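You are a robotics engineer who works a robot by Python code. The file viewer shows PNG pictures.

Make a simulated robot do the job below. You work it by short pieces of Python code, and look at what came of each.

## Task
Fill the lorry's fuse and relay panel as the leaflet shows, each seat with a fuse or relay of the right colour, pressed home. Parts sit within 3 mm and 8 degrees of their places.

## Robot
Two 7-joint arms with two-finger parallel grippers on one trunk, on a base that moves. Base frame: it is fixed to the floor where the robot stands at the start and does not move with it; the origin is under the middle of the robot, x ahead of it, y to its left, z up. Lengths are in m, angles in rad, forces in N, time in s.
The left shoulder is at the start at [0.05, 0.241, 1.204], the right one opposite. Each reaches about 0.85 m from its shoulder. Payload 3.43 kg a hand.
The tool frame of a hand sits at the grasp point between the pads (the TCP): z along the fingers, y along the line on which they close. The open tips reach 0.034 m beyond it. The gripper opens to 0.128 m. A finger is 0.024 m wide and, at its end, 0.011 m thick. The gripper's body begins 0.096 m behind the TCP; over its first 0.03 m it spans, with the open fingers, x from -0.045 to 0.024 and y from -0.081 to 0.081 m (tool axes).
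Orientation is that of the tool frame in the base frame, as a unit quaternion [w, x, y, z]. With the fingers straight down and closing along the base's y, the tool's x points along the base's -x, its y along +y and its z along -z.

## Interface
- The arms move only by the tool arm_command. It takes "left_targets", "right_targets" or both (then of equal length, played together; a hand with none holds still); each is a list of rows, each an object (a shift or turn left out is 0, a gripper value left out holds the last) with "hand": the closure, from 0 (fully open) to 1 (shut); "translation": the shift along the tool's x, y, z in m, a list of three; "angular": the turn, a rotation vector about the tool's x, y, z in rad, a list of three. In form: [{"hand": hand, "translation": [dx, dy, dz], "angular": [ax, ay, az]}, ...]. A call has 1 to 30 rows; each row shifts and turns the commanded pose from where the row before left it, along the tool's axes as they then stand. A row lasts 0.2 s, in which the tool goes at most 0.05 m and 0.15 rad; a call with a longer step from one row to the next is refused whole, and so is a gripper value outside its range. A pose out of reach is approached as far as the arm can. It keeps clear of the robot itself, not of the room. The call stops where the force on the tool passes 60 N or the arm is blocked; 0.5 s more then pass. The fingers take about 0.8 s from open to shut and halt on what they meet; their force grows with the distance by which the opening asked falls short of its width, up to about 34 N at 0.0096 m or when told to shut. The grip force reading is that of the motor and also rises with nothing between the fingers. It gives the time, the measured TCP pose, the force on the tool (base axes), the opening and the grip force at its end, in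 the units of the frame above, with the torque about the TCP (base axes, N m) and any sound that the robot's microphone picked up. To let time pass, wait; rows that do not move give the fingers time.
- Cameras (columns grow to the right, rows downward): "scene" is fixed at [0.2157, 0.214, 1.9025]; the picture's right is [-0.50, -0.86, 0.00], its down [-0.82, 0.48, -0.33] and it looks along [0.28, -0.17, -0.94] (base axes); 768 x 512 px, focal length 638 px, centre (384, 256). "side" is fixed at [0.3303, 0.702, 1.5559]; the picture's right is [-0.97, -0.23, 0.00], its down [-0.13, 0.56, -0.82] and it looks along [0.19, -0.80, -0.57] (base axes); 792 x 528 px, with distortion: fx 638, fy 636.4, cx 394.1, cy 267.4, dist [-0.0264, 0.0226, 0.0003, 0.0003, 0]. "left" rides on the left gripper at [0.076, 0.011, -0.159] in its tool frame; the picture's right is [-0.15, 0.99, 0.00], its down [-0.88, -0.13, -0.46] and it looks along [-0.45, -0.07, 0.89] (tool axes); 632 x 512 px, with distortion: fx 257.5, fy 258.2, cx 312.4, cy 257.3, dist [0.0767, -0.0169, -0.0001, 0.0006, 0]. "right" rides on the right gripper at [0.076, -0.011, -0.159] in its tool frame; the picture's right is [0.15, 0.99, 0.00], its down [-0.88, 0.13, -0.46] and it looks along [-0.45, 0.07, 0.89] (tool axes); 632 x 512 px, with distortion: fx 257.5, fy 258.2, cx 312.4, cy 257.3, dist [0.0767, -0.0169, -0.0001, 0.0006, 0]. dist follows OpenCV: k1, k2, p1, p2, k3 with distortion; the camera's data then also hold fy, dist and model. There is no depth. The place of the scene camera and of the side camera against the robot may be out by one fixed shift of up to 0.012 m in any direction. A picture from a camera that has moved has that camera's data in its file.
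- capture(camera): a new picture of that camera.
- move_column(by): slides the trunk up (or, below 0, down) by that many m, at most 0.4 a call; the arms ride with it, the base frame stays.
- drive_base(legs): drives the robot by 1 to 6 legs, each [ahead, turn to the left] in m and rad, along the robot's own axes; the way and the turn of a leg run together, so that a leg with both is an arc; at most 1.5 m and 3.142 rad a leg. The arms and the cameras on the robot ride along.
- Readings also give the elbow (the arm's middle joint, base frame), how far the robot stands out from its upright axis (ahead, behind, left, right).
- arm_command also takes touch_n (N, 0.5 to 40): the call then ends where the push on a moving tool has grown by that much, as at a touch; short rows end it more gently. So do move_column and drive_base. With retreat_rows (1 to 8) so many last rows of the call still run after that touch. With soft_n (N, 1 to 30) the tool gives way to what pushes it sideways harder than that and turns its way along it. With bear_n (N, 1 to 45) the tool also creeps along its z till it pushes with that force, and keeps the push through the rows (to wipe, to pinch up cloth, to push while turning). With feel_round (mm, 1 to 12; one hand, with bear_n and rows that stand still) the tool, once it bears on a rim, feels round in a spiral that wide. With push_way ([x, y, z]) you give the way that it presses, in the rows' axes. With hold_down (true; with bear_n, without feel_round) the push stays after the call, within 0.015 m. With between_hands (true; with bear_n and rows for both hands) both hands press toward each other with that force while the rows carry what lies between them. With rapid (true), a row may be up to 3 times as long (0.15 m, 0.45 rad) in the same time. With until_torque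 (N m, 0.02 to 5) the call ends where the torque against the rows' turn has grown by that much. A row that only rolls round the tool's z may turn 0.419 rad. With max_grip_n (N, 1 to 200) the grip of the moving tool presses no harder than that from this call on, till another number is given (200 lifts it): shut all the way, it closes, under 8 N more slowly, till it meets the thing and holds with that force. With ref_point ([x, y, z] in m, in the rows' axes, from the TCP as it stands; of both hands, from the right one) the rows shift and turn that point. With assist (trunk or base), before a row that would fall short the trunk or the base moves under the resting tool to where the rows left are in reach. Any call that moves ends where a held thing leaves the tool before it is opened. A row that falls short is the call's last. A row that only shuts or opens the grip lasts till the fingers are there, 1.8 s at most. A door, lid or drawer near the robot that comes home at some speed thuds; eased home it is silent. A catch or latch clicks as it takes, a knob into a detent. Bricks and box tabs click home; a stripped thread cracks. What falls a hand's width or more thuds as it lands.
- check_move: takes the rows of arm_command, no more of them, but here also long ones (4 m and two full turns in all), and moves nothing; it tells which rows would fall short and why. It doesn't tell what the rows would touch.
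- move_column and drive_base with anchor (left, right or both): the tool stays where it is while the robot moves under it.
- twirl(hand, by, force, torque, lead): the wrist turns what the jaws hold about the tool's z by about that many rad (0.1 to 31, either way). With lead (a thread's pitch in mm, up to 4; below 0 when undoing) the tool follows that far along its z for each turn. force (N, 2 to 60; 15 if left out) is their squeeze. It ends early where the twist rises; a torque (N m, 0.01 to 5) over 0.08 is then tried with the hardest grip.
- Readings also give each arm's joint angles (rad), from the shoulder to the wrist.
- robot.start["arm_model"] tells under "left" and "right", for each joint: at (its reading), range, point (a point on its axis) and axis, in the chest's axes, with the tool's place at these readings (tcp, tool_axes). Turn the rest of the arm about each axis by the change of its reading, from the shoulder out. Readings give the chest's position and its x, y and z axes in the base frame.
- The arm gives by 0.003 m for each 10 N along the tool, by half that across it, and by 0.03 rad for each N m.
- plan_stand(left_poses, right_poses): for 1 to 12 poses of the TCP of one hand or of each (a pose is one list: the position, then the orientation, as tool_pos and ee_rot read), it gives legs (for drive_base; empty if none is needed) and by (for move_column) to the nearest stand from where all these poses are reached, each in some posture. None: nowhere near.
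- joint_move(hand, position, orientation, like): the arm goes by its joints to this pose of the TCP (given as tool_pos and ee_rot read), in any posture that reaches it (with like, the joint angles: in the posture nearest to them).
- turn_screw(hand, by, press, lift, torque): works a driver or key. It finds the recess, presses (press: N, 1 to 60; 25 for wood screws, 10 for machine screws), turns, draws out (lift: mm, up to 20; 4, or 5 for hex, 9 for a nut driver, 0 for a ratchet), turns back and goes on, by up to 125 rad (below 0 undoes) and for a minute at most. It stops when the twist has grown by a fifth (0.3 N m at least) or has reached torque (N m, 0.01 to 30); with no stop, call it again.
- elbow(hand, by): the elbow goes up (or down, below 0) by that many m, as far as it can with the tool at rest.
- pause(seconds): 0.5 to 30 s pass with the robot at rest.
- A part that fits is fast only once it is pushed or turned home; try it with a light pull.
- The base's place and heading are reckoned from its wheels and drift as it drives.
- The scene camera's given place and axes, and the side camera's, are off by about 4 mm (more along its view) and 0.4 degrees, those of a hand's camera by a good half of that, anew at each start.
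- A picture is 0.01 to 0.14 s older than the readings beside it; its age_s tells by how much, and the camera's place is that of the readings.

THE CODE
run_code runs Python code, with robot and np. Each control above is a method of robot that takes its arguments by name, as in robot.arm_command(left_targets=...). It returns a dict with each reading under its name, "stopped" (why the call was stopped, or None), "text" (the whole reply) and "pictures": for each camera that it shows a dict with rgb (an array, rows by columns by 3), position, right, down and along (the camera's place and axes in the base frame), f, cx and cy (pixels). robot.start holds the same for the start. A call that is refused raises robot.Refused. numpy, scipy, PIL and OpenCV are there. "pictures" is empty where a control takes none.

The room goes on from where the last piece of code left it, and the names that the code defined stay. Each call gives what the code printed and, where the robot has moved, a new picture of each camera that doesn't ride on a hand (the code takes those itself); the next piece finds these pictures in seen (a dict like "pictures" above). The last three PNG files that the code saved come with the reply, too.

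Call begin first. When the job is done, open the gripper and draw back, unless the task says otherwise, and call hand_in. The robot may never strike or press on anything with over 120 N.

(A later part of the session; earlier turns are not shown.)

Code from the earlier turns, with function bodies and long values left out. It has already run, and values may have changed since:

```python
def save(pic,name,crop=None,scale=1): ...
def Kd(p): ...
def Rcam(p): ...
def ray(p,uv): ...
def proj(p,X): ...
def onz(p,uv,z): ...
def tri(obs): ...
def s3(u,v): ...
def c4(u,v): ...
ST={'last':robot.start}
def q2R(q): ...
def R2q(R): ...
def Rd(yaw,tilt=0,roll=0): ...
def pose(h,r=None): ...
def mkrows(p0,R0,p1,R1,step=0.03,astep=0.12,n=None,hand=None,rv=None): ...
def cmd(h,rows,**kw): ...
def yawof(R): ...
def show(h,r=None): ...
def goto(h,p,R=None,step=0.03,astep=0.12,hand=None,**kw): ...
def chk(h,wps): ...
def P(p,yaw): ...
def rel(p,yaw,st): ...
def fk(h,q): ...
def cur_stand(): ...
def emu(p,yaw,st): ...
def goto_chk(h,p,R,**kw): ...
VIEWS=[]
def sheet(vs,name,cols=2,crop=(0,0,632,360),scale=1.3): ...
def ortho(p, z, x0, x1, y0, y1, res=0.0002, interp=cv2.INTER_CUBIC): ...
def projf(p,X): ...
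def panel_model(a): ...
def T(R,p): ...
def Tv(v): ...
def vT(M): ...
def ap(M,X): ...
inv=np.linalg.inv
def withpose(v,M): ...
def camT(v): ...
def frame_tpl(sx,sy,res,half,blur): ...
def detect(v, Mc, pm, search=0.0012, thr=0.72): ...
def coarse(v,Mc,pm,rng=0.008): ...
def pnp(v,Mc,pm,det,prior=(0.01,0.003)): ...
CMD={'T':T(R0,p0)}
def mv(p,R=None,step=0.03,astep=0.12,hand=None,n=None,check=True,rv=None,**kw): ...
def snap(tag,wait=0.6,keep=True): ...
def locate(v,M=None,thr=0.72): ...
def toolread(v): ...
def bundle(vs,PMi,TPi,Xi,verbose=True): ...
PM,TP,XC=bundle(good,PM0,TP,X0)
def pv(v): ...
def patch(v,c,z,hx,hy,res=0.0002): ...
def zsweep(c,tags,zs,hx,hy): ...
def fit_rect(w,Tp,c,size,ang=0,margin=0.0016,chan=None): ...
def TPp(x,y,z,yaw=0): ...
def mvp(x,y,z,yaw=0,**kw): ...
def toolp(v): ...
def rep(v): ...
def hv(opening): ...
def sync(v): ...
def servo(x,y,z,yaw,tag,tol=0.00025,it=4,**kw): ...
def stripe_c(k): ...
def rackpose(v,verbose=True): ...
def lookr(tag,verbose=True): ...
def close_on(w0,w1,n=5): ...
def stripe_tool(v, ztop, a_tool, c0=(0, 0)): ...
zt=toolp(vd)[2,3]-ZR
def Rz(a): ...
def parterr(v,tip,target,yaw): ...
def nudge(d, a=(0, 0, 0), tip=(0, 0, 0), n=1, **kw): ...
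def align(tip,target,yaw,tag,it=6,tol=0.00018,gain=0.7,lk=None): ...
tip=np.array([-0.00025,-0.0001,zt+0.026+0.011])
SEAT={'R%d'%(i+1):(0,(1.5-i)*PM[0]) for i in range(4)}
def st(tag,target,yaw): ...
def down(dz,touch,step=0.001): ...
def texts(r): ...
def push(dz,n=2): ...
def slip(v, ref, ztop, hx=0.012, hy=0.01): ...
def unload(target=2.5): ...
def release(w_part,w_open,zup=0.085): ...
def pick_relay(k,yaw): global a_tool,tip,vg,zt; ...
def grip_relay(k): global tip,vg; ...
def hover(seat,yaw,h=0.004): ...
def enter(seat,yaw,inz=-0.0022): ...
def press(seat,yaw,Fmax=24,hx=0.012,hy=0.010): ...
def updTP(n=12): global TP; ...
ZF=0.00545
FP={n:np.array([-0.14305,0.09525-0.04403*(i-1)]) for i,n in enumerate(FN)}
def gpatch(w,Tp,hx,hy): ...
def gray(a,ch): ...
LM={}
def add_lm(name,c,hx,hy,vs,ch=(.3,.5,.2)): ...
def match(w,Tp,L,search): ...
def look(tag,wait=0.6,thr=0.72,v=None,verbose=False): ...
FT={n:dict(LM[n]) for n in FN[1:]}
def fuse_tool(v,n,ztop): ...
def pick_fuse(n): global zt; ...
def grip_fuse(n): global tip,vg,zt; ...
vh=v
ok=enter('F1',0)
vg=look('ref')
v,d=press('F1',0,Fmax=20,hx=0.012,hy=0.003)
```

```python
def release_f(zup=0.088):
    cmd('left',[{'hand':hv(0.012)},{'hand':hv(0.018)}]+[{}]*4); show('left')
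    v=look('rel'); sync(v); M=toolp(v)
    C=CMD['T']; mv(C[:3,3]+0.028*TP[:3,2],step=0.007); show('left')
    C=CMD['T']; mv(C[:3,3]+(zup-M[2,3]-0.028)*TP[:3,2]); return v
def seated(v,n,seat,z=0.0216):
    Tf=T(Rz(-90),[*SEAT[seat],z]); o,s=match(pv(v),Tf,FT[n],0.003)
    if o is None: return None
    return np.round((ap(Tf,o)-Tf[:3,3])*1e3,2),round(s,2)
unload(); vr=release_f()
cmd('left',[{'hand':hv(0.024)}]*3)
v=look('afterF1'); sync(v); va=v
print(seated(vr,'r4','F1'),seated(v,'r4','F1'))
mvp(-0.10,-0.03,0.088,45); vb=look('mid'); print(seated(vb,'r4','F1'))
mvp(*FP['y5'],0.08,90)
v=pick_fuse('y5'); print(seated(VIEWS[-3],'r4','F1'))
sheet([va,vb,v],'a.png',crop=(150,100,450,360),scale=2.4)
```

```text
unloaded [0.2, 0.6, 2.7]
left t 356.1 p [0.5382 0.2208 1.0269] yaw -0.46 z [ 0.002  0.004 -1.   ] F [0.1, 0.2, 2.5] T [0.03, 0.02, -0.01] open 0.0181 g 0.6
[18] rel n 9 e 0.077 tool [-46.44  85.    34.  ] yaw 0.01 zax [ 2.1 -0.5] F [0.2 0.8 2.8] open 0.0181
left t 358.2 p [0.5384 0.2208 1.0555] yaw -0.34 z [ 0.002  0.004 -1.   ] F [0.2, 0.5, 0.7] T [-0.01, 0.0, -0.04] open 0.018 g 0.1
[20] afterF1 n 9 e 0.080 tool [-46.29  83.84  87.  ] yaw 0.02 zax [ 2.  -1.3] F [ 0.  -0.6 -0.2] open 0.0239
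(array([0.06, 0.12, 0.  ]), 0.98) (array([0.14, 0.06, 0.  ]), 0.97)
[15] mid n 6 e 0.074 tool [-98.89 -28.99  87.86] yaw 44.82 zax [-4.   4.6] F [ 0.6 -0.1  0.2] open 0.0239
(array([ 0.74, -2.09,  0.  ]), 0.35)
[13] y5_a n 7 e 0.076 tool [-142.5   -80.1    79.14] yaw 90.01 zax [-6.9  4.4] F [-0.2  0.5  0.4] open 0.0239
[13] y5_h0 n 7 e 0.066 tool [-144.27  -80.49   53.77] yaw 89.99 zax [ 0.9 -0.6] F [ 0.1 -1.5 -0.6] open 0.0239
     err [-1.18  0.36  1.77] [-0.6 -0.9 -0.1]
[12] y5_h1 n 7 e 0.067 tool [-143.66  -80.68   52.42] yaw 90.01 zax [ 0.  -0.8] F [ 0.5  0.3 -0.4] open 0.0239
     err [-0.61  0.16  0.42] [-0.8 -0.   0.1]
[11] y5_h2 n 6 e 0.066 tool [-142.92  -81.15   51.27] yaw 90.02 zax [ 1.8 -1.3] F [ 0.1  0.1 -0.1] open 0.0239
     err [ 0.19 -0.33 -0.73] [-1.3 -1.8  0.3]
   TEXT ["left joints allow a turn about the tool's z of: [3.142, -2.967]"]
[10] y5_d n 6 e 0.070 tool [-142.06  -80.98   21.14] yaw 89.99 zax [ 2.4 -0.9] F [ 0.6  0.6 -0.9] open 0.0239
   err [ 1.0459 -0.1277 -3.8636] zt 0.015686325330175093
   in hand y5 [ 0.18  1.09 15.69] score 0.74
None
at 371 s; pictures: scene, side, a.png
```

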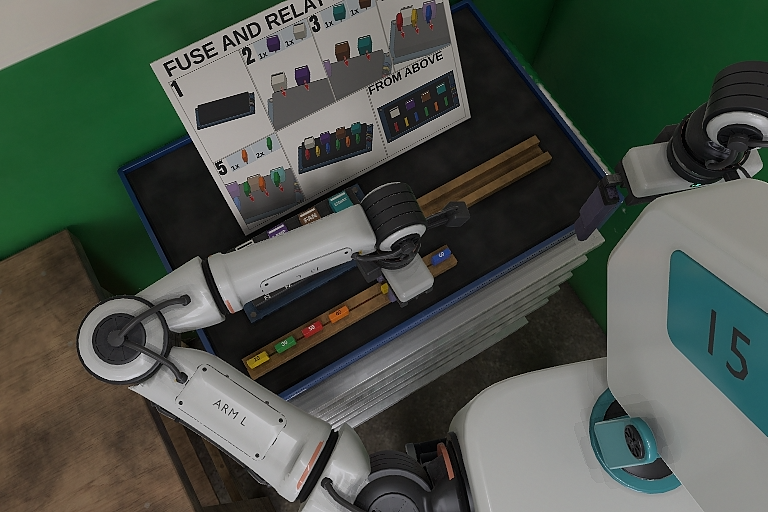

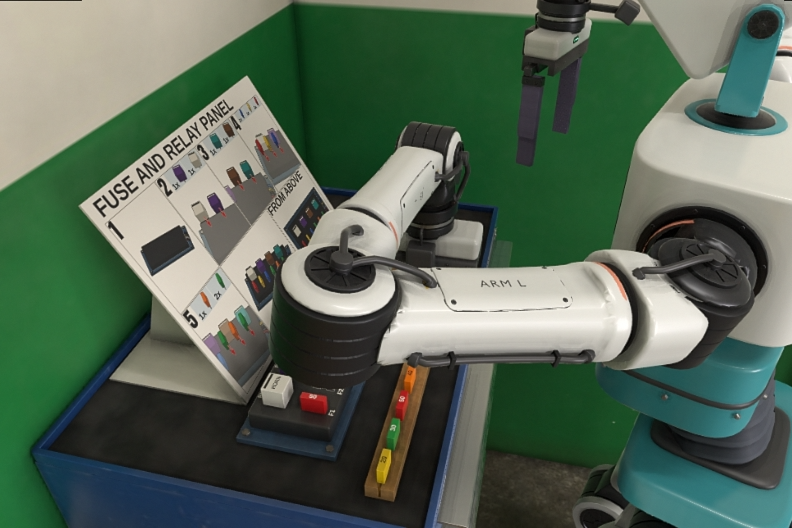

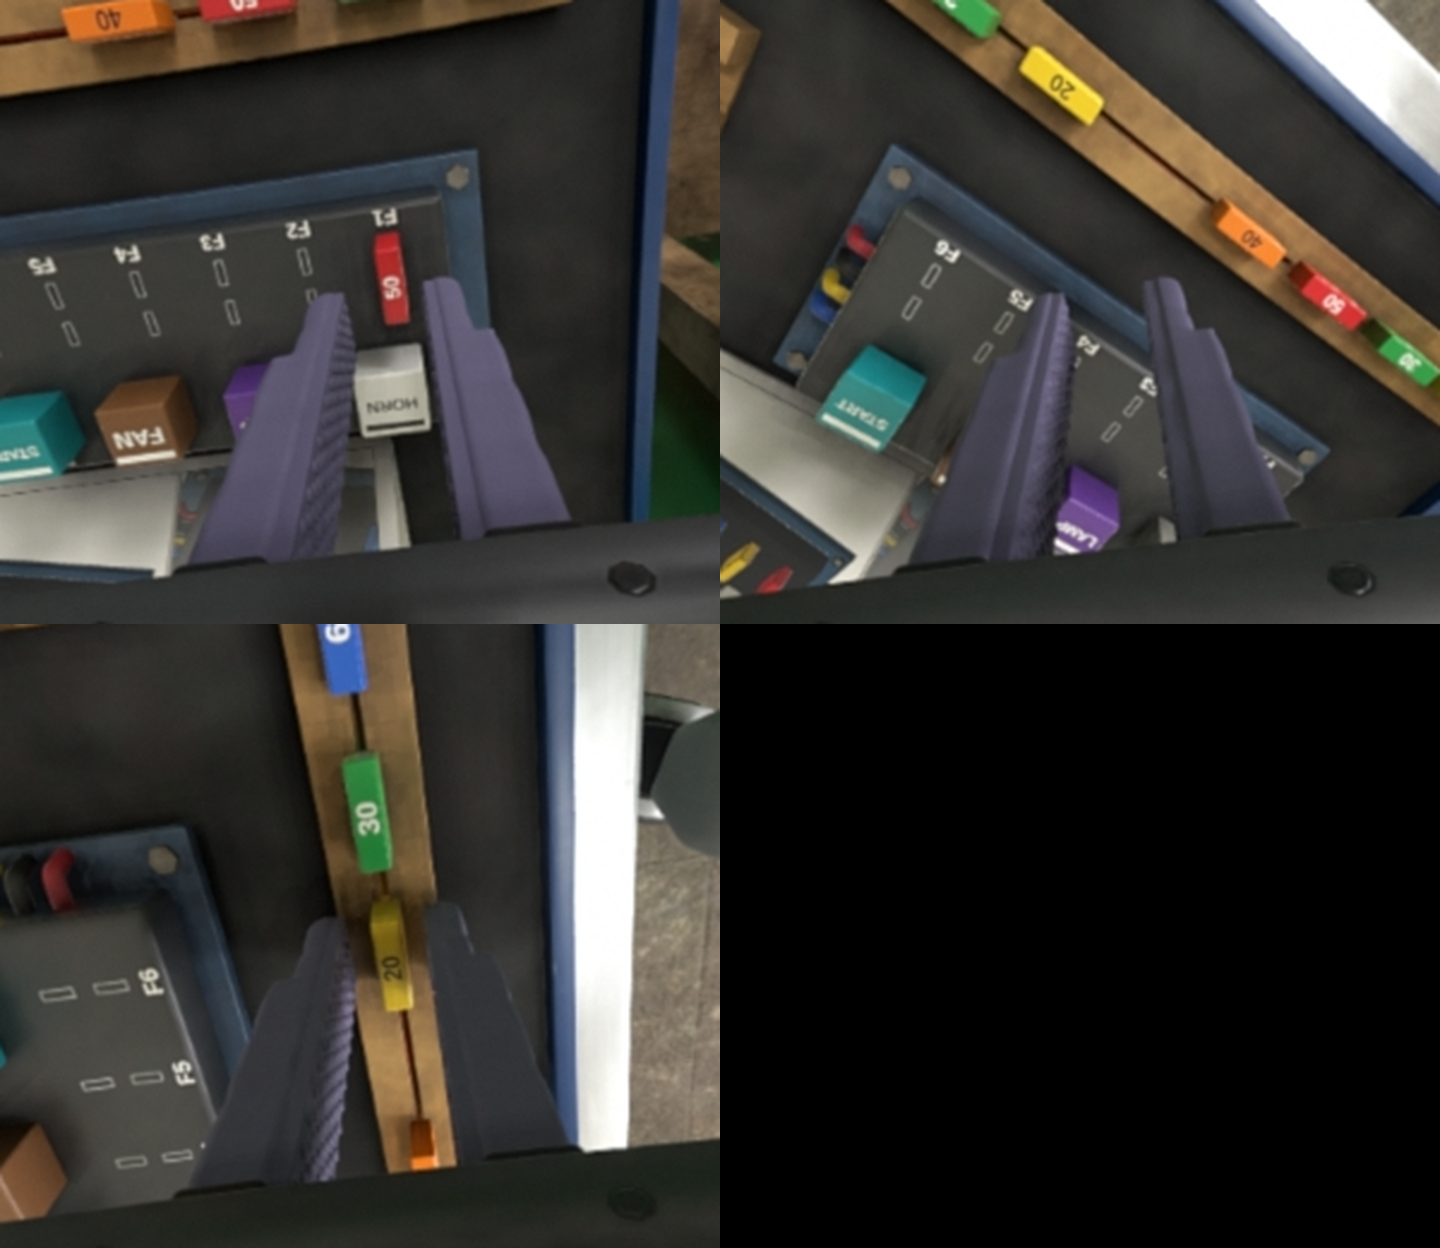

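```python
def grip_fuse(n):
    global vg,tip,zt
    for i in range(3):
        v=VIEWS[-1]; d,a=parterr(v,np.array([0,0,.025]),[*FP[n],0],90); z=toolp(v)[2,3]
        if abs(d[0])<0.0006 and z>0.0203: break
        nudge([-0.6*d[0],0,max(0,0.0215-z)]); v=look(n+'_c')
    zt=toolp(v)[2,3]-ZF; c0=fuse_tool(v,n,zt); cg=ap(inv(toolp(v)),[*FP[n],ZF]); print('   by pose',cg*1e3)
    cmd('left',[{'hand':hv(0.018)},{'hand':hv(0.0135)},{},{},{'hand':1.0},{},{},{},{}]); show('left'); LM.pop(n,None)
    vg=look(n+'_g'); c=fuse_tool(vg,n,zt); sync(vg)
    C=CMD['T']; r=mv(C[:3,3]+0.025*TP[:3,2],step=0.004,touch_n=12); show('left')
    if r['stopped']: raise Exception('lift stopped')
    C=CMD['T']; mv(C[:3,3]+0.045*TP[:3,2])
    v=look(n+'_u'); c2=fuse_tool(v,n,zt); print('slip',slip(v,vg,zt,0.012,0.003)); sync(v)
    tip=np.array([cg[0],-0.0001,zt+0.0216+0.0127]); print('tip',tip); return v
v=grip_fuse('y5')
mvp(-0.09,-0.01,0.093,45); mvp(*SEAT['F2'],0.09,0)
v=hover('F2',0); print(slip(v,vg,zt,0.012,0.003)); vh=v
ok=enter('F2',0); print(ok)
sheet([vh,VIEWS[-1]],'a.png',crop=(170,120,410,340),scale=3.2)
```

```text
[10] y5_c n 6 e 0.067 tool [-142.7   -81.09   21.7 ] yaw 90.00 zax [ 1.6 -0.4] F [-0.4 -0.2  0. ] open 0.0239
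   in hand y5 [ 0.05  0.46 16.25] score 0.74
   by pose [-0.226   0.3803 16.2446]
left t 375.1 p [0.4423 0.0556 1.0159] yaw 89.51 z [ 0.0042 -0.0014 -1.    ] F [-0.5, -0.4, -0.6] T [0.04, 0.02, -0.01] open 0.0076 g 34.2
[11] y5_g n 6 e 0.066 tool [-142.71  -81.09   21.7 ] yaw 90.00 zax [ 1.4 -0.4] F [-0.2 -0.3  0.1] open 0.0076
   in hand y5 [ 0.29 -0.15 16.25] score 0.76
left t 377.6 p [0.441  0.0549 1.0408] yaw 89.51 z [ 0.0057 -0.     -1.    ] F [-0.4, 0.4, 0.3] T [0.01, -0.01, 0.0] open 0.0076 g 34.3
[14] y5_u n 9 e 0.048 tool [-143.71  -81.     92.56] yaw 90.00 zax [ 1.7 -1. ] F [0.2 0.3 0.6] open 0.0076
   in hand y5 [ 0.38 -0.31 16.25] score 0.69
slip (array([-0.1,  0.1]), 0.84)
tip [-0.0002 -0.0001  0.0505]
[20] F2_a n 9 e 0.068 tool [-47.23  50.24  90.41] yaw 0.16 zax [2.  1.6] F [ 0.1 -0.6 -0.1] open 0.0076
[18] F2_b n 8 e 0.067 tool [-46.81  51.68  62.34] yaw -0.19 zax [-2.8 -2.9] F [ 0.6  0.5 -0.5] open 0.0076
     err [0.26 0.41 7.79] [-2.9  2.8 -3.3]
[18] F2_c0 n 8 e 0.062 tool [-46.63  51.29  54.21] yaw -0.19 zax [-3.  -2.7] F [-0.2  0.5 -0.2] open 0.0076
     err [ 0.44  0.04 -0.33] [-2.7  2.9 -3.4]
[18] F2_c1 n 8 e 0.060 tool [-46.62  51.3   54.29] yaw -0.19 zax [-2.4 -2.8] F [ 0.2  0.3 -1.3] open 0.0076
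     err [ 0.48  0.04 -0.25] [-2.8  2.4 -3.3]
[18] F2_c2 n 8 e 0.061 tool [-46.6   51.27  54.28] yaw -0.19 zax [-2.8 -2.6] F [-0.6 -0.1  0. ] open 0.0076
     err [ 0.48  0.02 -0.27] [-2.6  2.8 -3.4]
[18] F2_c3 n 8 e 0.062 tool [-46.6   51.28  54.27] yaw -0.19 zax [-2.8 -2.7] F [ 0.4 -0.4  0.1] open 0.0076
     err [ 0.47  0.02 -0.28] [-2.7  2.8 -3.4]
[18] F2_c4 n 8 e 0.076 tool [-47.41  51.04  54.15] yaw -0.18 zax [-2.9 -2.5] F [ 0.3 -0.6 -0.4] open 0.0076
     err [-0.33 -0.21 -0.4 ] [-2.5  2.8 -3.1]
(array([-2.2, -1.7]), 0.23)
[18] F2_p0 n 8 e 0.076 tool [-47.41  50.99  54.2 ] yaw -0.19 zax [-2.8 -2.5] F [ 0.3 -0.4  0.4] open 0.0076
     tip [-0.33 -0.26  3.65] [-2.5  2.8 -3.3] T [0.03, -0.02, 0.0]
STOPPED stopped in row 9 (left hand): the force on the tool changed by as much as was asked; the commanded pose now lies on the row's line, as far along as the tool got
   TEXT ["left joints allow a turn about the tool's z of: [0.873, -5.061]"]
[18] F2_p1 n 8 e 0.059 tool [-47.33  51.26  47.44] yaw -0.16 zax [ 3.2 -1.4] F [ 3.3  1.3 -0.2] open 0.0076
     tip [ 0.06  0.07 -3.1 ] [-1.4 -3.2 -2.9] T [0.08, -0.15, 0.03]
True
at 394 s; pictures: scene, side, a.png
```

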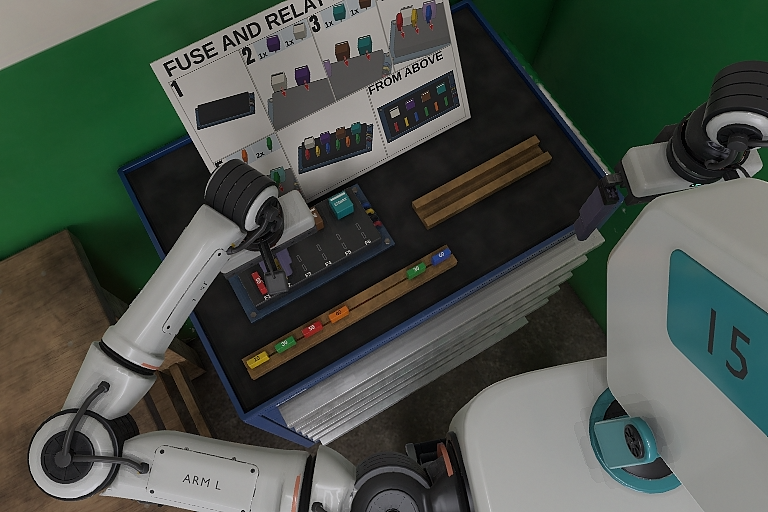

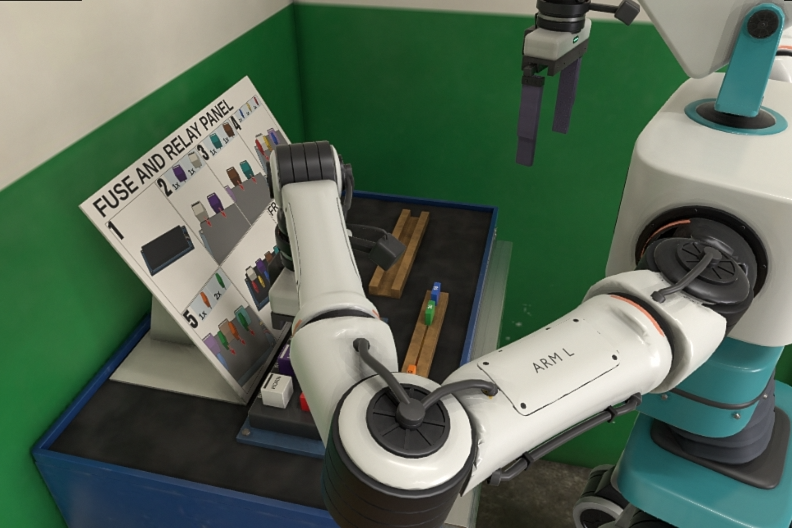

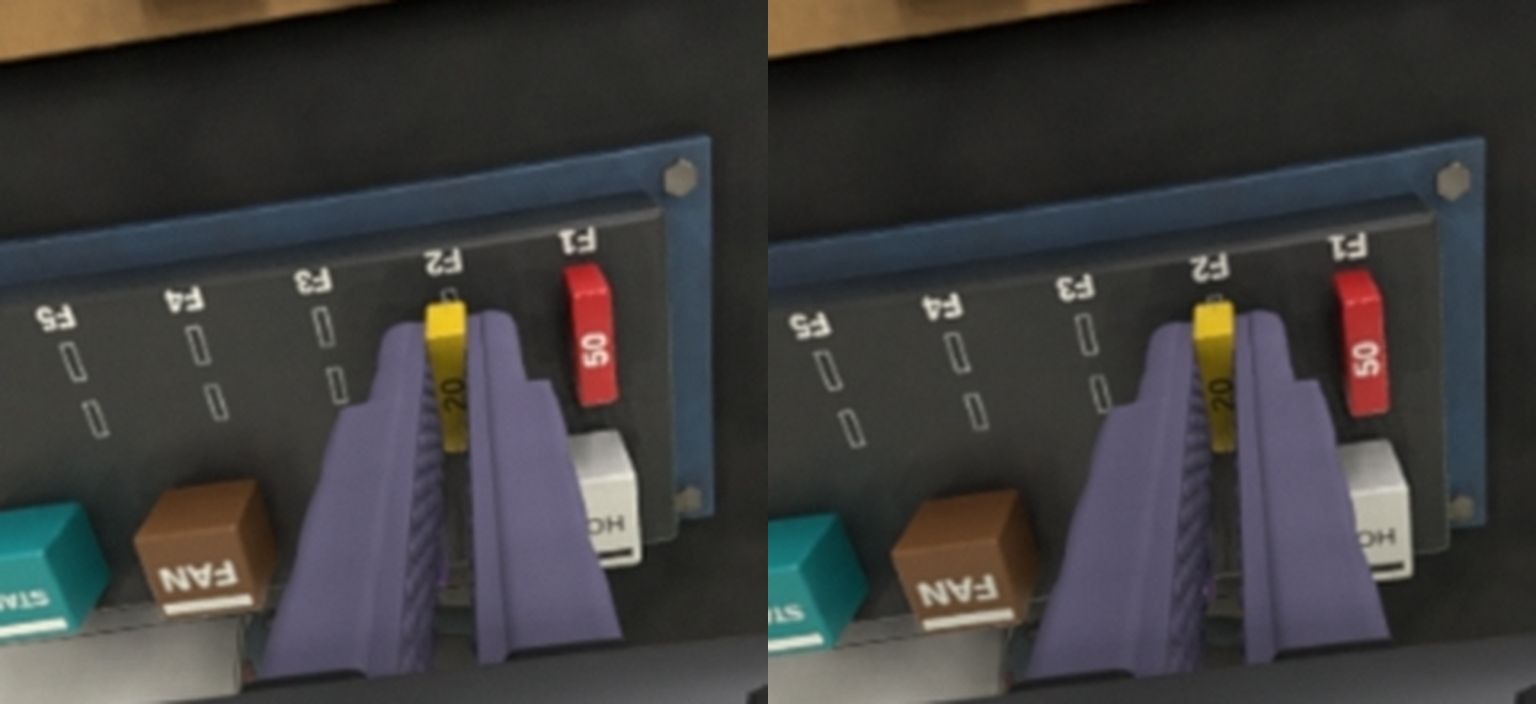

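```python
vg=VIEWS[-1]
v,d=press('F2',0,Fmax=20,hx=0.012,hy=0.003)
```

```text
[17] F2_f0 n 8 e 0.076 tool [-47.2   51.11  46.36] yaw -0.14 zax [2.  0.7] F [0.8 2.  5. ] open 0.0076
     tip [ 0.13  0.03 -4.18] [ 0.7 -2.  -2.4] T [0.07, -0.11, -0.01]
     slip (array([0. , 0.3]), 0.85)
[17] F2_f1 n 8 e 0.072 tool [-47.37  51.17  43.83] yaw -0.15 zax [ 5.6 -0.7] F [2.2 1.5 5.6] open 0.0076
     tip [ 0.14  0.02 -6.71] [-0.7 -5.6 -2.6] T [0.08, -0.13, 0.03]
     slip (array([0. , 0.3]), 0.86)
[17] F2_f2 n 8 e 0.079 tool [-47.37  51.17  43.33] yaw -0.15 zax [ 6.  -0.6] F [2.  1.3 6.9] open 0.0076
     tip [ 0.15  0.01 -7.22] [-0.6 -6.  -2.6] T [0.06, -0.09, 0.07]
[17] F2_f3 n 8 e 0.072 tool [-47.37  51.3   42.25] yaw -0.16 zax [ 6.8 -3.3] F [ 0.5  0.5 10.5] open 0.0076
     tip [ 0.19  0.01 -8.29] [-3.3 -6.8 -2.8] T [0.01, -0.04, 0.03]
[17] F2_f4 n 8 e 0.069 tool [-47.32  51.32  39.24] yaw -0.13 zax [ 6.9 -3.1] F [ 1.6  0.7 10.4] open 0.0076
     tip [  0.25   0.04 -11.3 ] [-3.1 -6.9 -2.3] T [0.04, -0.04, 0.02]
   TEXT ['heard: snap']
[17] F2_f5 n 8 e 0.064 tool [-47.3   51.31  37.64] yaw -0.14 zax [ 7.  -3.3] F [ 0.6  1.3 12.4] open 0.0076
     tip [  0.28   0.02 -12.9 ] [-3.3 -7.  -2.4] T [0.06, 0.0, 0.05]
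[17] F2_f6 n 8 e 0.063 tool [-47.32  51.29  37.52] yaw -0.12 zax [ 7.5 -3.1] F [ 1.1  0.5 19.1] open 0.0076
     tip [  0.28   0.01 -13.02] [-3.1 -7.5 -2.1] T [0.08, 0.05, -0.01]
     slip (array([0. , 0.3]), 0.85)
[17] F2_f7 n 8 e 0.066 tool [-47.35  51.12  37.48] yaw -0.09 zax [7.9 0.1] F [ 1.6  4.3 23.5] open 0.0076
     tip [  0.27   0.   -13.07] [ 0.1 -7.9 -1.5] T [0.18, 0.04, 0.03]
     slip (array([0. , 0.3]), 0.86)
at 404 s; pictures: scene, side
```

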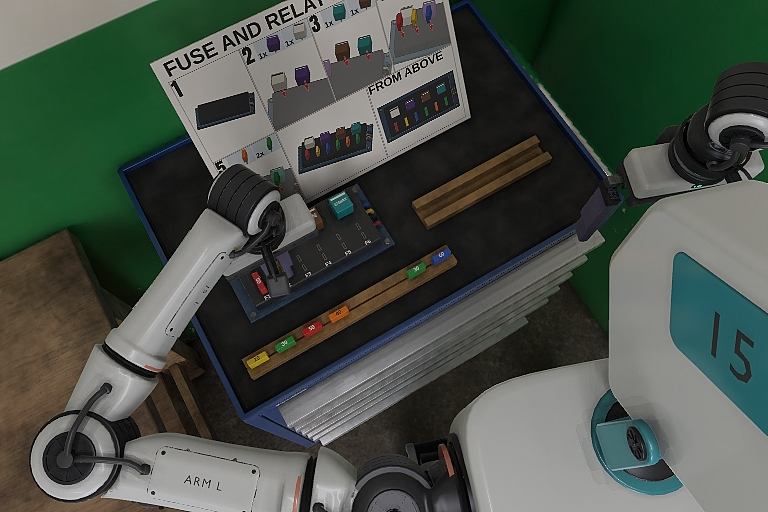

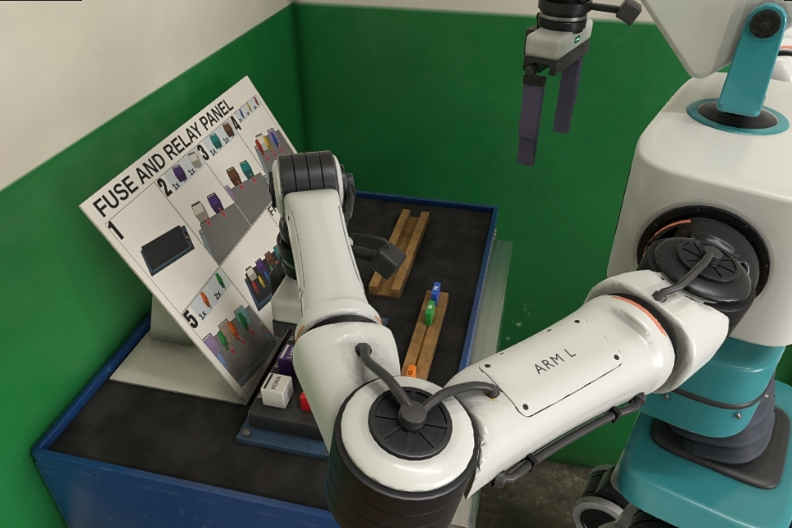

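```python
def finish(n,seat):
    unload(); vr=release_f()
    cmd('left',[{'hand':hv(0.024)}]*3)
    v=look('after'+seat); sync(v); print('seated',seat,seated(vr,n,seat),seated(v,n,seat)); return v
va=finish('y5','F2')
mvp(-0.10,-0.08,0.088,45); mvp(*FP['b7'],0.08,90)
v=pick_fuse('b7')
sheet([va,v],'a.png',crop=(150,100,450,360),scale=2.4)
```

```text
unloaded [2.5, -1.0, 2.0]
left t 409.8 p [0.5369 0.1875 1.0313] yaw -0.69 z [-0.    -0.002 -1.   ] F [0.1, 0.7, 0.5] T [-0.01, -0.02, 0.01] open 0.0175 g 0.0
[16] rel n 7 e 0.069 tool [-48.1   51.92  36.43] yaw -0.13 zax [-0.2 -3.6] F [-0.5  0.4  0.4] open 0.0175
left t 411.8 p [0.5368 0.1875 1.0584] yaw -0.69 z [-0.    -0.002 -1.   ] F [0.3, -0.5, -0.5] T [0.0, 0.02, 0.03] open 0.0175 g 0.0
[18] afterF2 n 7 e 0.056 tool [-48.1   50.59  87.18] yaw -0.15 zax [ 0.3 -4.7] F [-0.1 -0.1  1.3] open 0.0235
seated F2 (array([-0.27,  0.24,  0.  ]), 0.95) (array([-0.23,  0.25,  0.  ]), 0.94)
[3] b7_a n 1 e 0.025 tool [-143.79 -169.58   81.47] yaw 90.20 zax [-1.6  5.3] F [-0.5  0.  -0.4] open 0.0235
[3] b7_h0 n 1 e 0.013 tool [-141.67 -168.08   51.33] yaw 89.77 zax [-0.7 -4.1] F [-0.3 -0.7  0.4] open 0.0235
     err [ 1.36  0.71 -0.67] [-4.1  0.7 -4. ]
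[3] b7_h1 n 1 e 0.045 tool [-143.01 -168.58   51.29] yaw 89.82 zax [-0.7 -3.3] F [ 0.1 -0.5 -0.8] open 0.0235
     err [ 0.01  0.23 -0.71] [-3.3  0.7 -3.2]
   TEXT ["left joints allow a turn about the tool's z of: [3.142, -3.316]"]
WEAK
[2] b7_d n 0 e 0.018 tool [-142.66 -168.69   20.61] yaw 89.73 zax [-1.  -2.7] F [-0.5  0.8 -0.3] open 0.0235
   err [ 0.3681  0.1774 -4.3878] zt 0.01516207907515622
   in hand b7 [ 0.21  0.39 15.16] score 0.97
at 423 s; pictures: scene, side, a.png
```

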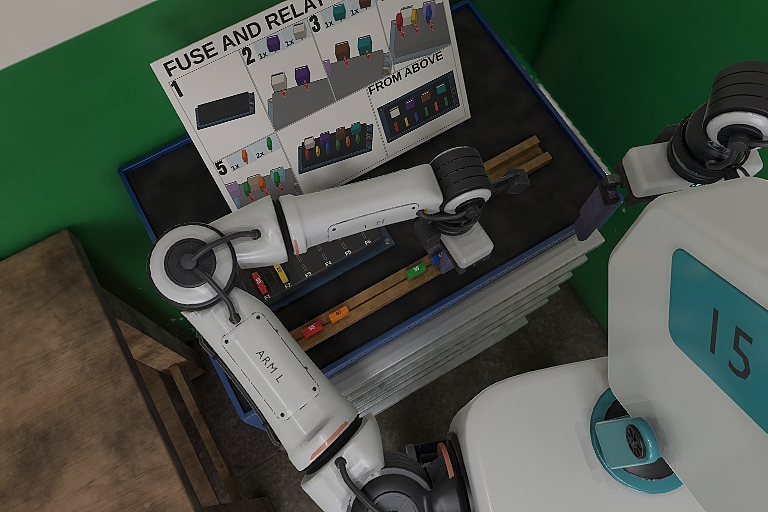

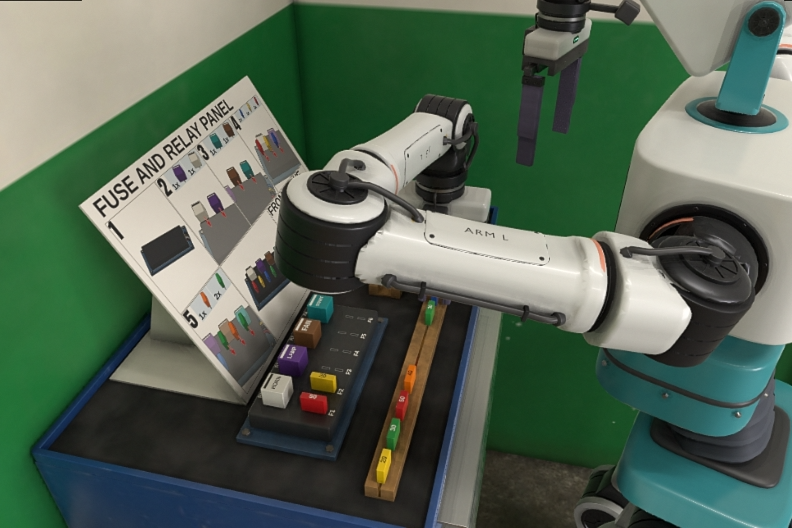

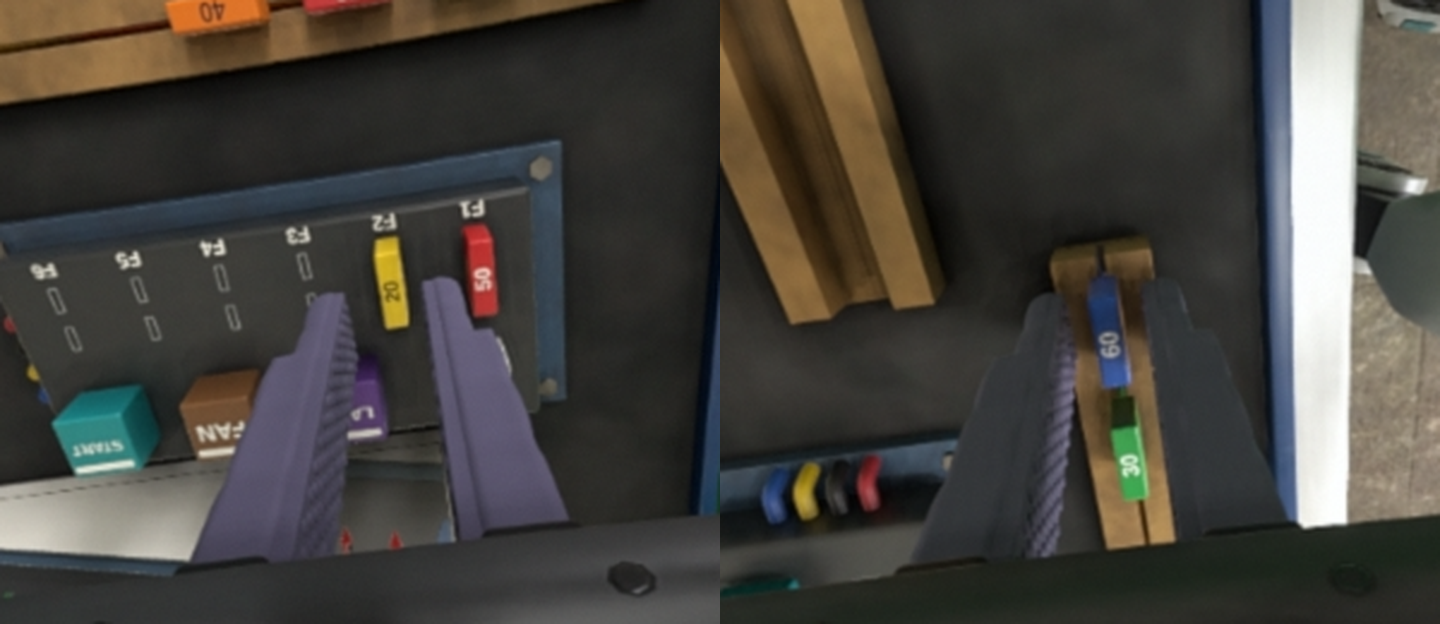

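```python
def carry_and_seat(n,seat):
    global vg
    v=grip_fuse(n)
    assert 0.006<v['open']<0.010
    mvp(-0.095,(FP[n][1]+SEAT[seat][1])/2,0.093,45); mvp(*SEAT[seat],0.09,0)
    vh=hover(seat,0); ok=enter(seat,0); print('entered',ok)
    if ok:
        vg=VIEWS[-1]; v,d=press(seat,0,Fmax=20,hx=0.012,hy=0.003)
    sheet([vh,VIEWS[-1]],'a.png',crop=(170,120,410,340),scale=3.2)
carry_and_seat('b7','F3')
```

```text
in hand b7 [ 0.21  0.39 15.16] score 0.97
   by pose [ 0.2057  0.3771 15.1631]
left t 425.8 p [ 0.4414 -0.0306  1.0152] yaw 89.27 z [-0.     -0.0028 -1.    ] F [0.8, 0.4, 0.2] T [0.0, 0.01, -0.01] open 0.0073 g 33.6
WEAK
[0] b7_g n 0 e 0.000 tool [-142.18 -167.71   20.82] yaw 89.71 zax [-0.9 -2.7] F [-0.2 -0.6 -0.6] open 0.0073
   in hand b7 [ 0.47 -0.14 15.16] score 0.67
left t 428.3 p [ 0.4404 -0.0314  1.0409] yaw 89.27 z [-0.     -0.0028 -1.    ] F [-0.3, 0.3, 0.4] T [0.0, 0.01, 0.01] open 0.0073 g 34.1
[4] b7_u n 3 e 0.044 tool [-144.07 -166.12   92.21] yaw 89.68 zax [-1.1 -3.2] F [1.2 0.1 0.5] open 0.0073
   in hand b7 [ 0.5  -0.36 15.16] score 0.49
slip (array([0., 0.]), 0.84)
tip [ 0.0002 -0.0001  0.0495]
[17] F3_a n 7 e 0.083 tool [-46.83  14.52  90.11] yaw 0.37 zax [ 2.3 -0.8] F [ 0.4 -0.2 -0.7] open 0.0073
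[16] F3_b n 6 e 0.069 tool [-46.59  19.3   61.31] yaw -0.09 zax [ 2.9 -0.6] F [ 0.4 -0.2 -1.1] open 0.0073
     err [0.34 2.17 7.85] [-0.6 -2.9 -1.6]
[16] F3_c0 n 6 e 0.072 tool [-46.47  17.14  53.25] yaw -0.10 zax [ 2.6 -0.7] F [ 0.6  0.1 -0.3] open 0.0073
     err [ 0.45 -0.01 -0.21] [-0.7 -2.6 -1.8]
[16] F3_c1 n 6 e 0.071 tool [-46.47  17.15  53.32] yaw -0.10 zax [ 2.8 -0.8] F [ 0.  -0.1 -0.8] open 0.0073
     err [ 0.46 -0.   -0.15] [-0.8 -2.8 -1.8]
[16] F3_c2 n 6 e 0.071 tool [-47.29  16.97  53.22] yaw -0.09 zax [ 3.1 -0.5] F [-0.4 -0.8 -0.3] open 0.0073
     err [-0.34 -0.16 -0.24] [-0.5 -3.1 -1.6]
[16] F3_p0 n 6 e 0.072 tool [-47.32  16.91  53.23] yaw -0.11 zax [ 3.1 -0.4] F [0.6 0.3 0.5] open 0.0073
     tip [-0.38 -0.22  3.77] [-0.4 -3.1 -1.8] T [0.01, -0.01, 0.01]
STOPPED stopped in row 9 (left hand): the force on the tool changed by as much as was asked; the commanded pose now lies on the row's line, as far along as the tool got
   TEXT ["left joints allow a turn about the tool's z of: [1.047, -4.887]"]
[16] F3_p1 n 6 e 0.081 tool [-47.4   16.9   46.87] yaw -0.04 zax [6.  4.8] F [ 1.8  2.1 -0.2] open 0.0073
     tip [-0.32  0.03 -2.59] [ 4.8 -6.  -0.8] T [0.08, -0.07, -0.03]
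entered True
[16] F3_f0 n 6 e 0.078 tool [-46.84  17.    46.19] yaw -0.10 zax [-1.2  3. ] F [1.5 1.5 3.5] open 0.0073
     tip [-0.11  0.04 -3.28] [ 3.   1.2 -1.7] T [0.03, -0.01, 0.0]
[16] F3_f1 n 6 e 0.078 tool [-47.06  16.93  43.51] yaw -0.05 zax [2.5 4.5] F [2.7 1.8 4.6] open 0.0073
     tip [-0.15  0.04 -5.95] [ 4.5 -2.5 -0.8] T [0.11, -0.11, 0.03]
[16] F3_f2 n 6 e 0.079 tool [-46.83  16.94  42.88] yaw -0.08 zax [-1.5  4.1] F [0.7 2.7 5.6] open 0.0073
     tip [-0.11  0.04 -6.59] [ 4.1  1.5 -1.4] T [0.05, -0.03, 0.05]
[16] F3_f3 n 6 e 0.077 tool [-46.86  16.97  41.69] yaw -0.06 zax [-0.4  3.4] F [ 0.1  1.7 10.4] open 0.0073
     tip [-0.09  0.03 -7.77] [ 3.4  0.4 -1.1] T [0.1, -0.02, -0.01]
[16] F3_f4 n 6 e 0.080 tool [-46.77  16.93  38.93] yaw -0.08 zax [-0.9  4.2] F [0.4 2.7 9.8] open 0.0073
     tip [ -0.02   0.03 -10.53] [ 4.2  0.9 -1.4] T [0.05, -0.03, 0.01]
   TEXT ['heard: snap']
[16] F3_f5 n 6 e 0.073 tool [-46.71  16.96  36.82] yaw -0.07 zax [-0.6  3.8] F [-0.8  3.1 10.3] open 0.0073
     tip [  0.04   0.04 -12.64] [ 3.8  0.6 -1.1] T [0.09, 0.0, 0.0]
[16] F3_f6 n 6 e 0.080 tool [-46.79  16.84  36.72] yaw -0.02 zax [1.3 6.1] F [-0.4  4.  16.4] open 0.0073
     tip [  0.06   0.03 -12.74] [ 6.1 -1.3 -0.4] T [0.17, 0.05, -0.01]
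[16] F3_f7 n 6 e 0.084 tool [-46.83  16.82  36.64] yaw -0.01 zax [2.3 6.2] F [-0.2  5.9 23.3] open 0.0073
     tip [  0.07   0.02 -12.82] [ 6.2 -2.3 -0.3] T [0.21, 0.13, 0.02]
at 453 s; pictures: scene, side, a.png
```

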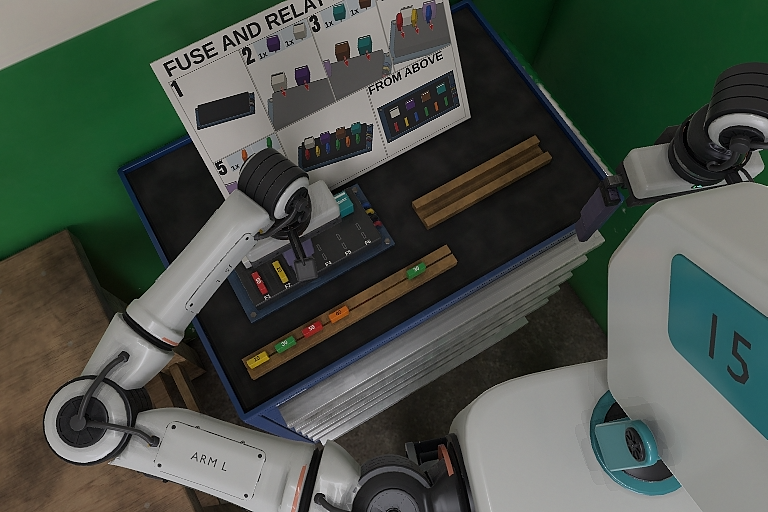

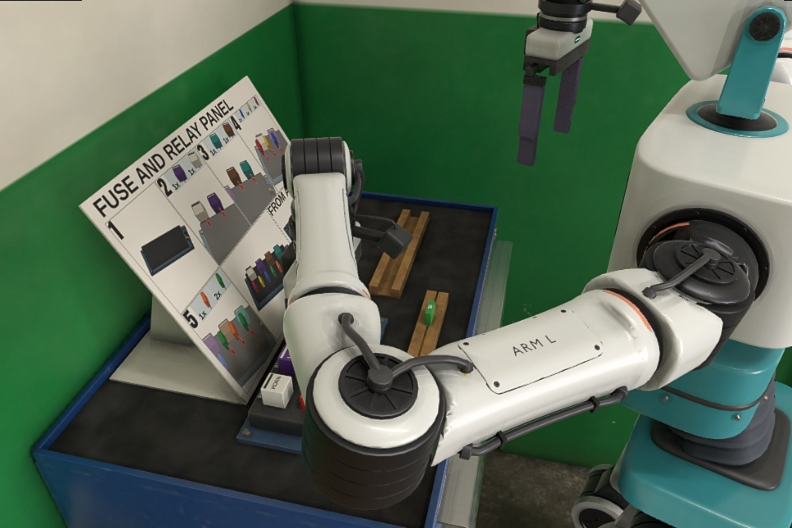

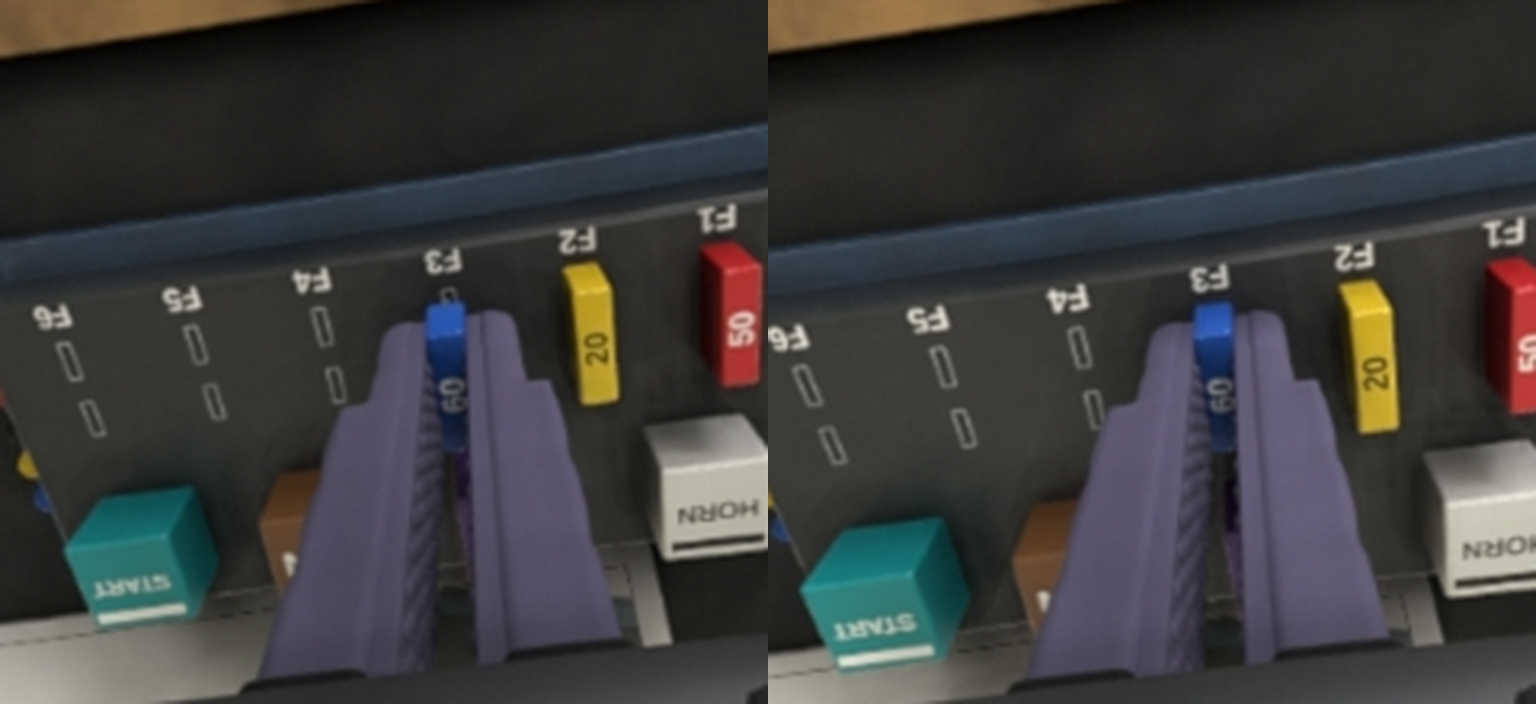

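```python
va=finish('b7','F3')
mvp(-0.10,-0.08,0.088,45); mvp(*FP['g6'],0.08,90)
v=pick_fuse('g6')
sheet([va,v],'a.png',crop=(150,100,450,360),scale=2.4)
```

```text
unloaded [1.4, 3.0, 1.8]
left t 458.5 p [0.538  0.1513 1.0303] yaw -0.46 z [-0.002  0.006 -1.   ] F [0.6, -0.8, -1.0] T [-0.01, 0.0, 0.03] open 0.0176 g 0.0
[15] rel n 5 e 0.077 tool [-47.13  15.83  35.76] yaw -0.06 zax [-3.3  5.6] F [-0.4 -0.1 -0.3] open 0.0176
left t 460.5 p [0.5371 0.1514 1.0568] yaw -0.46 z [-0.002  0.006 -1.   ] F [-0.1, 0.7, 0.1] T [0.03, 0.04, -0.03] open 0.0176 g 0.0
[15] afterF3 n 5 e 0.073 tool [-47.18  17.16  86.37] yaw -0.06 zax [-2.5  4.9] F [ 0.   0.5 -0.4] open 0.0236
seated F3 (array([-0.11, -0.01,  0.  ]), 0.98) (array([-0.1 ,  0.06,  0.  ]), 0.97)
[5] g6_a n 3 e 0.059 tool [-143.67 -125.12   82.14] yaw 90.13 zax [-0.  -1.7] F [0.5 0.1 0.1] open 0.0236
[5] g6_h0 n 3 e 0.077 tool [-143.81 -125.38   52.72] yaw 90.14 zax [-0.8 -2. ] F [-1.   0.   0.5] open 0.0236
     err [-0.78 -0.55  0.72] [-2.   0.8  2.5]
[5] g6_h1 n 3 e 0.087 tool [-142.41 -124.83   51.5 ] yaw 90.11 zax [-0.8 -1.6] F [ 0.2 -0.4  0.7] open 0.0236
     err [ 0.62  0.01 -0.5 ] [-1.6  0.8  2. ]
[5] g6_h2 n 3 e 0.090 tool [-142.41 -124.86   51.55] yaw 90.11 zax [-0.7 -1.5] F [ 0.3  1.5 -1. ] open 0.0236
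     err [ 0.62 -0.01 -0.45] [-1.5  0.7  1.9]
[5] g6_h3 n 3 e 0.071 tool [-143.84 -125.41   52.79] yaw 89.62 zax [-1.  -0.7] F [ 1.1 -0.3 -0.7] open 0.0236
     err [-0.82 -0.53  0.79] [-0.7  1.  -6.7]
   TEXT ["left joints allow a turn about the tool's z of: [3.142, -2.793]"]
[5] g6_d n 3 e 0.074 tool [-143.76 -125.18   20.35] yaw 89.62 zax [-0.6 -0.6] F [-0.8 -0.8  0. ] open 0.0236
   err [-0.728  -0.2946 -4.6516] zt 0.014898393109236862
   in hand g6 [-0.39 -0.72 14.9 ] score 0.94
at 474 s; pictures: scene, side, a.png
```

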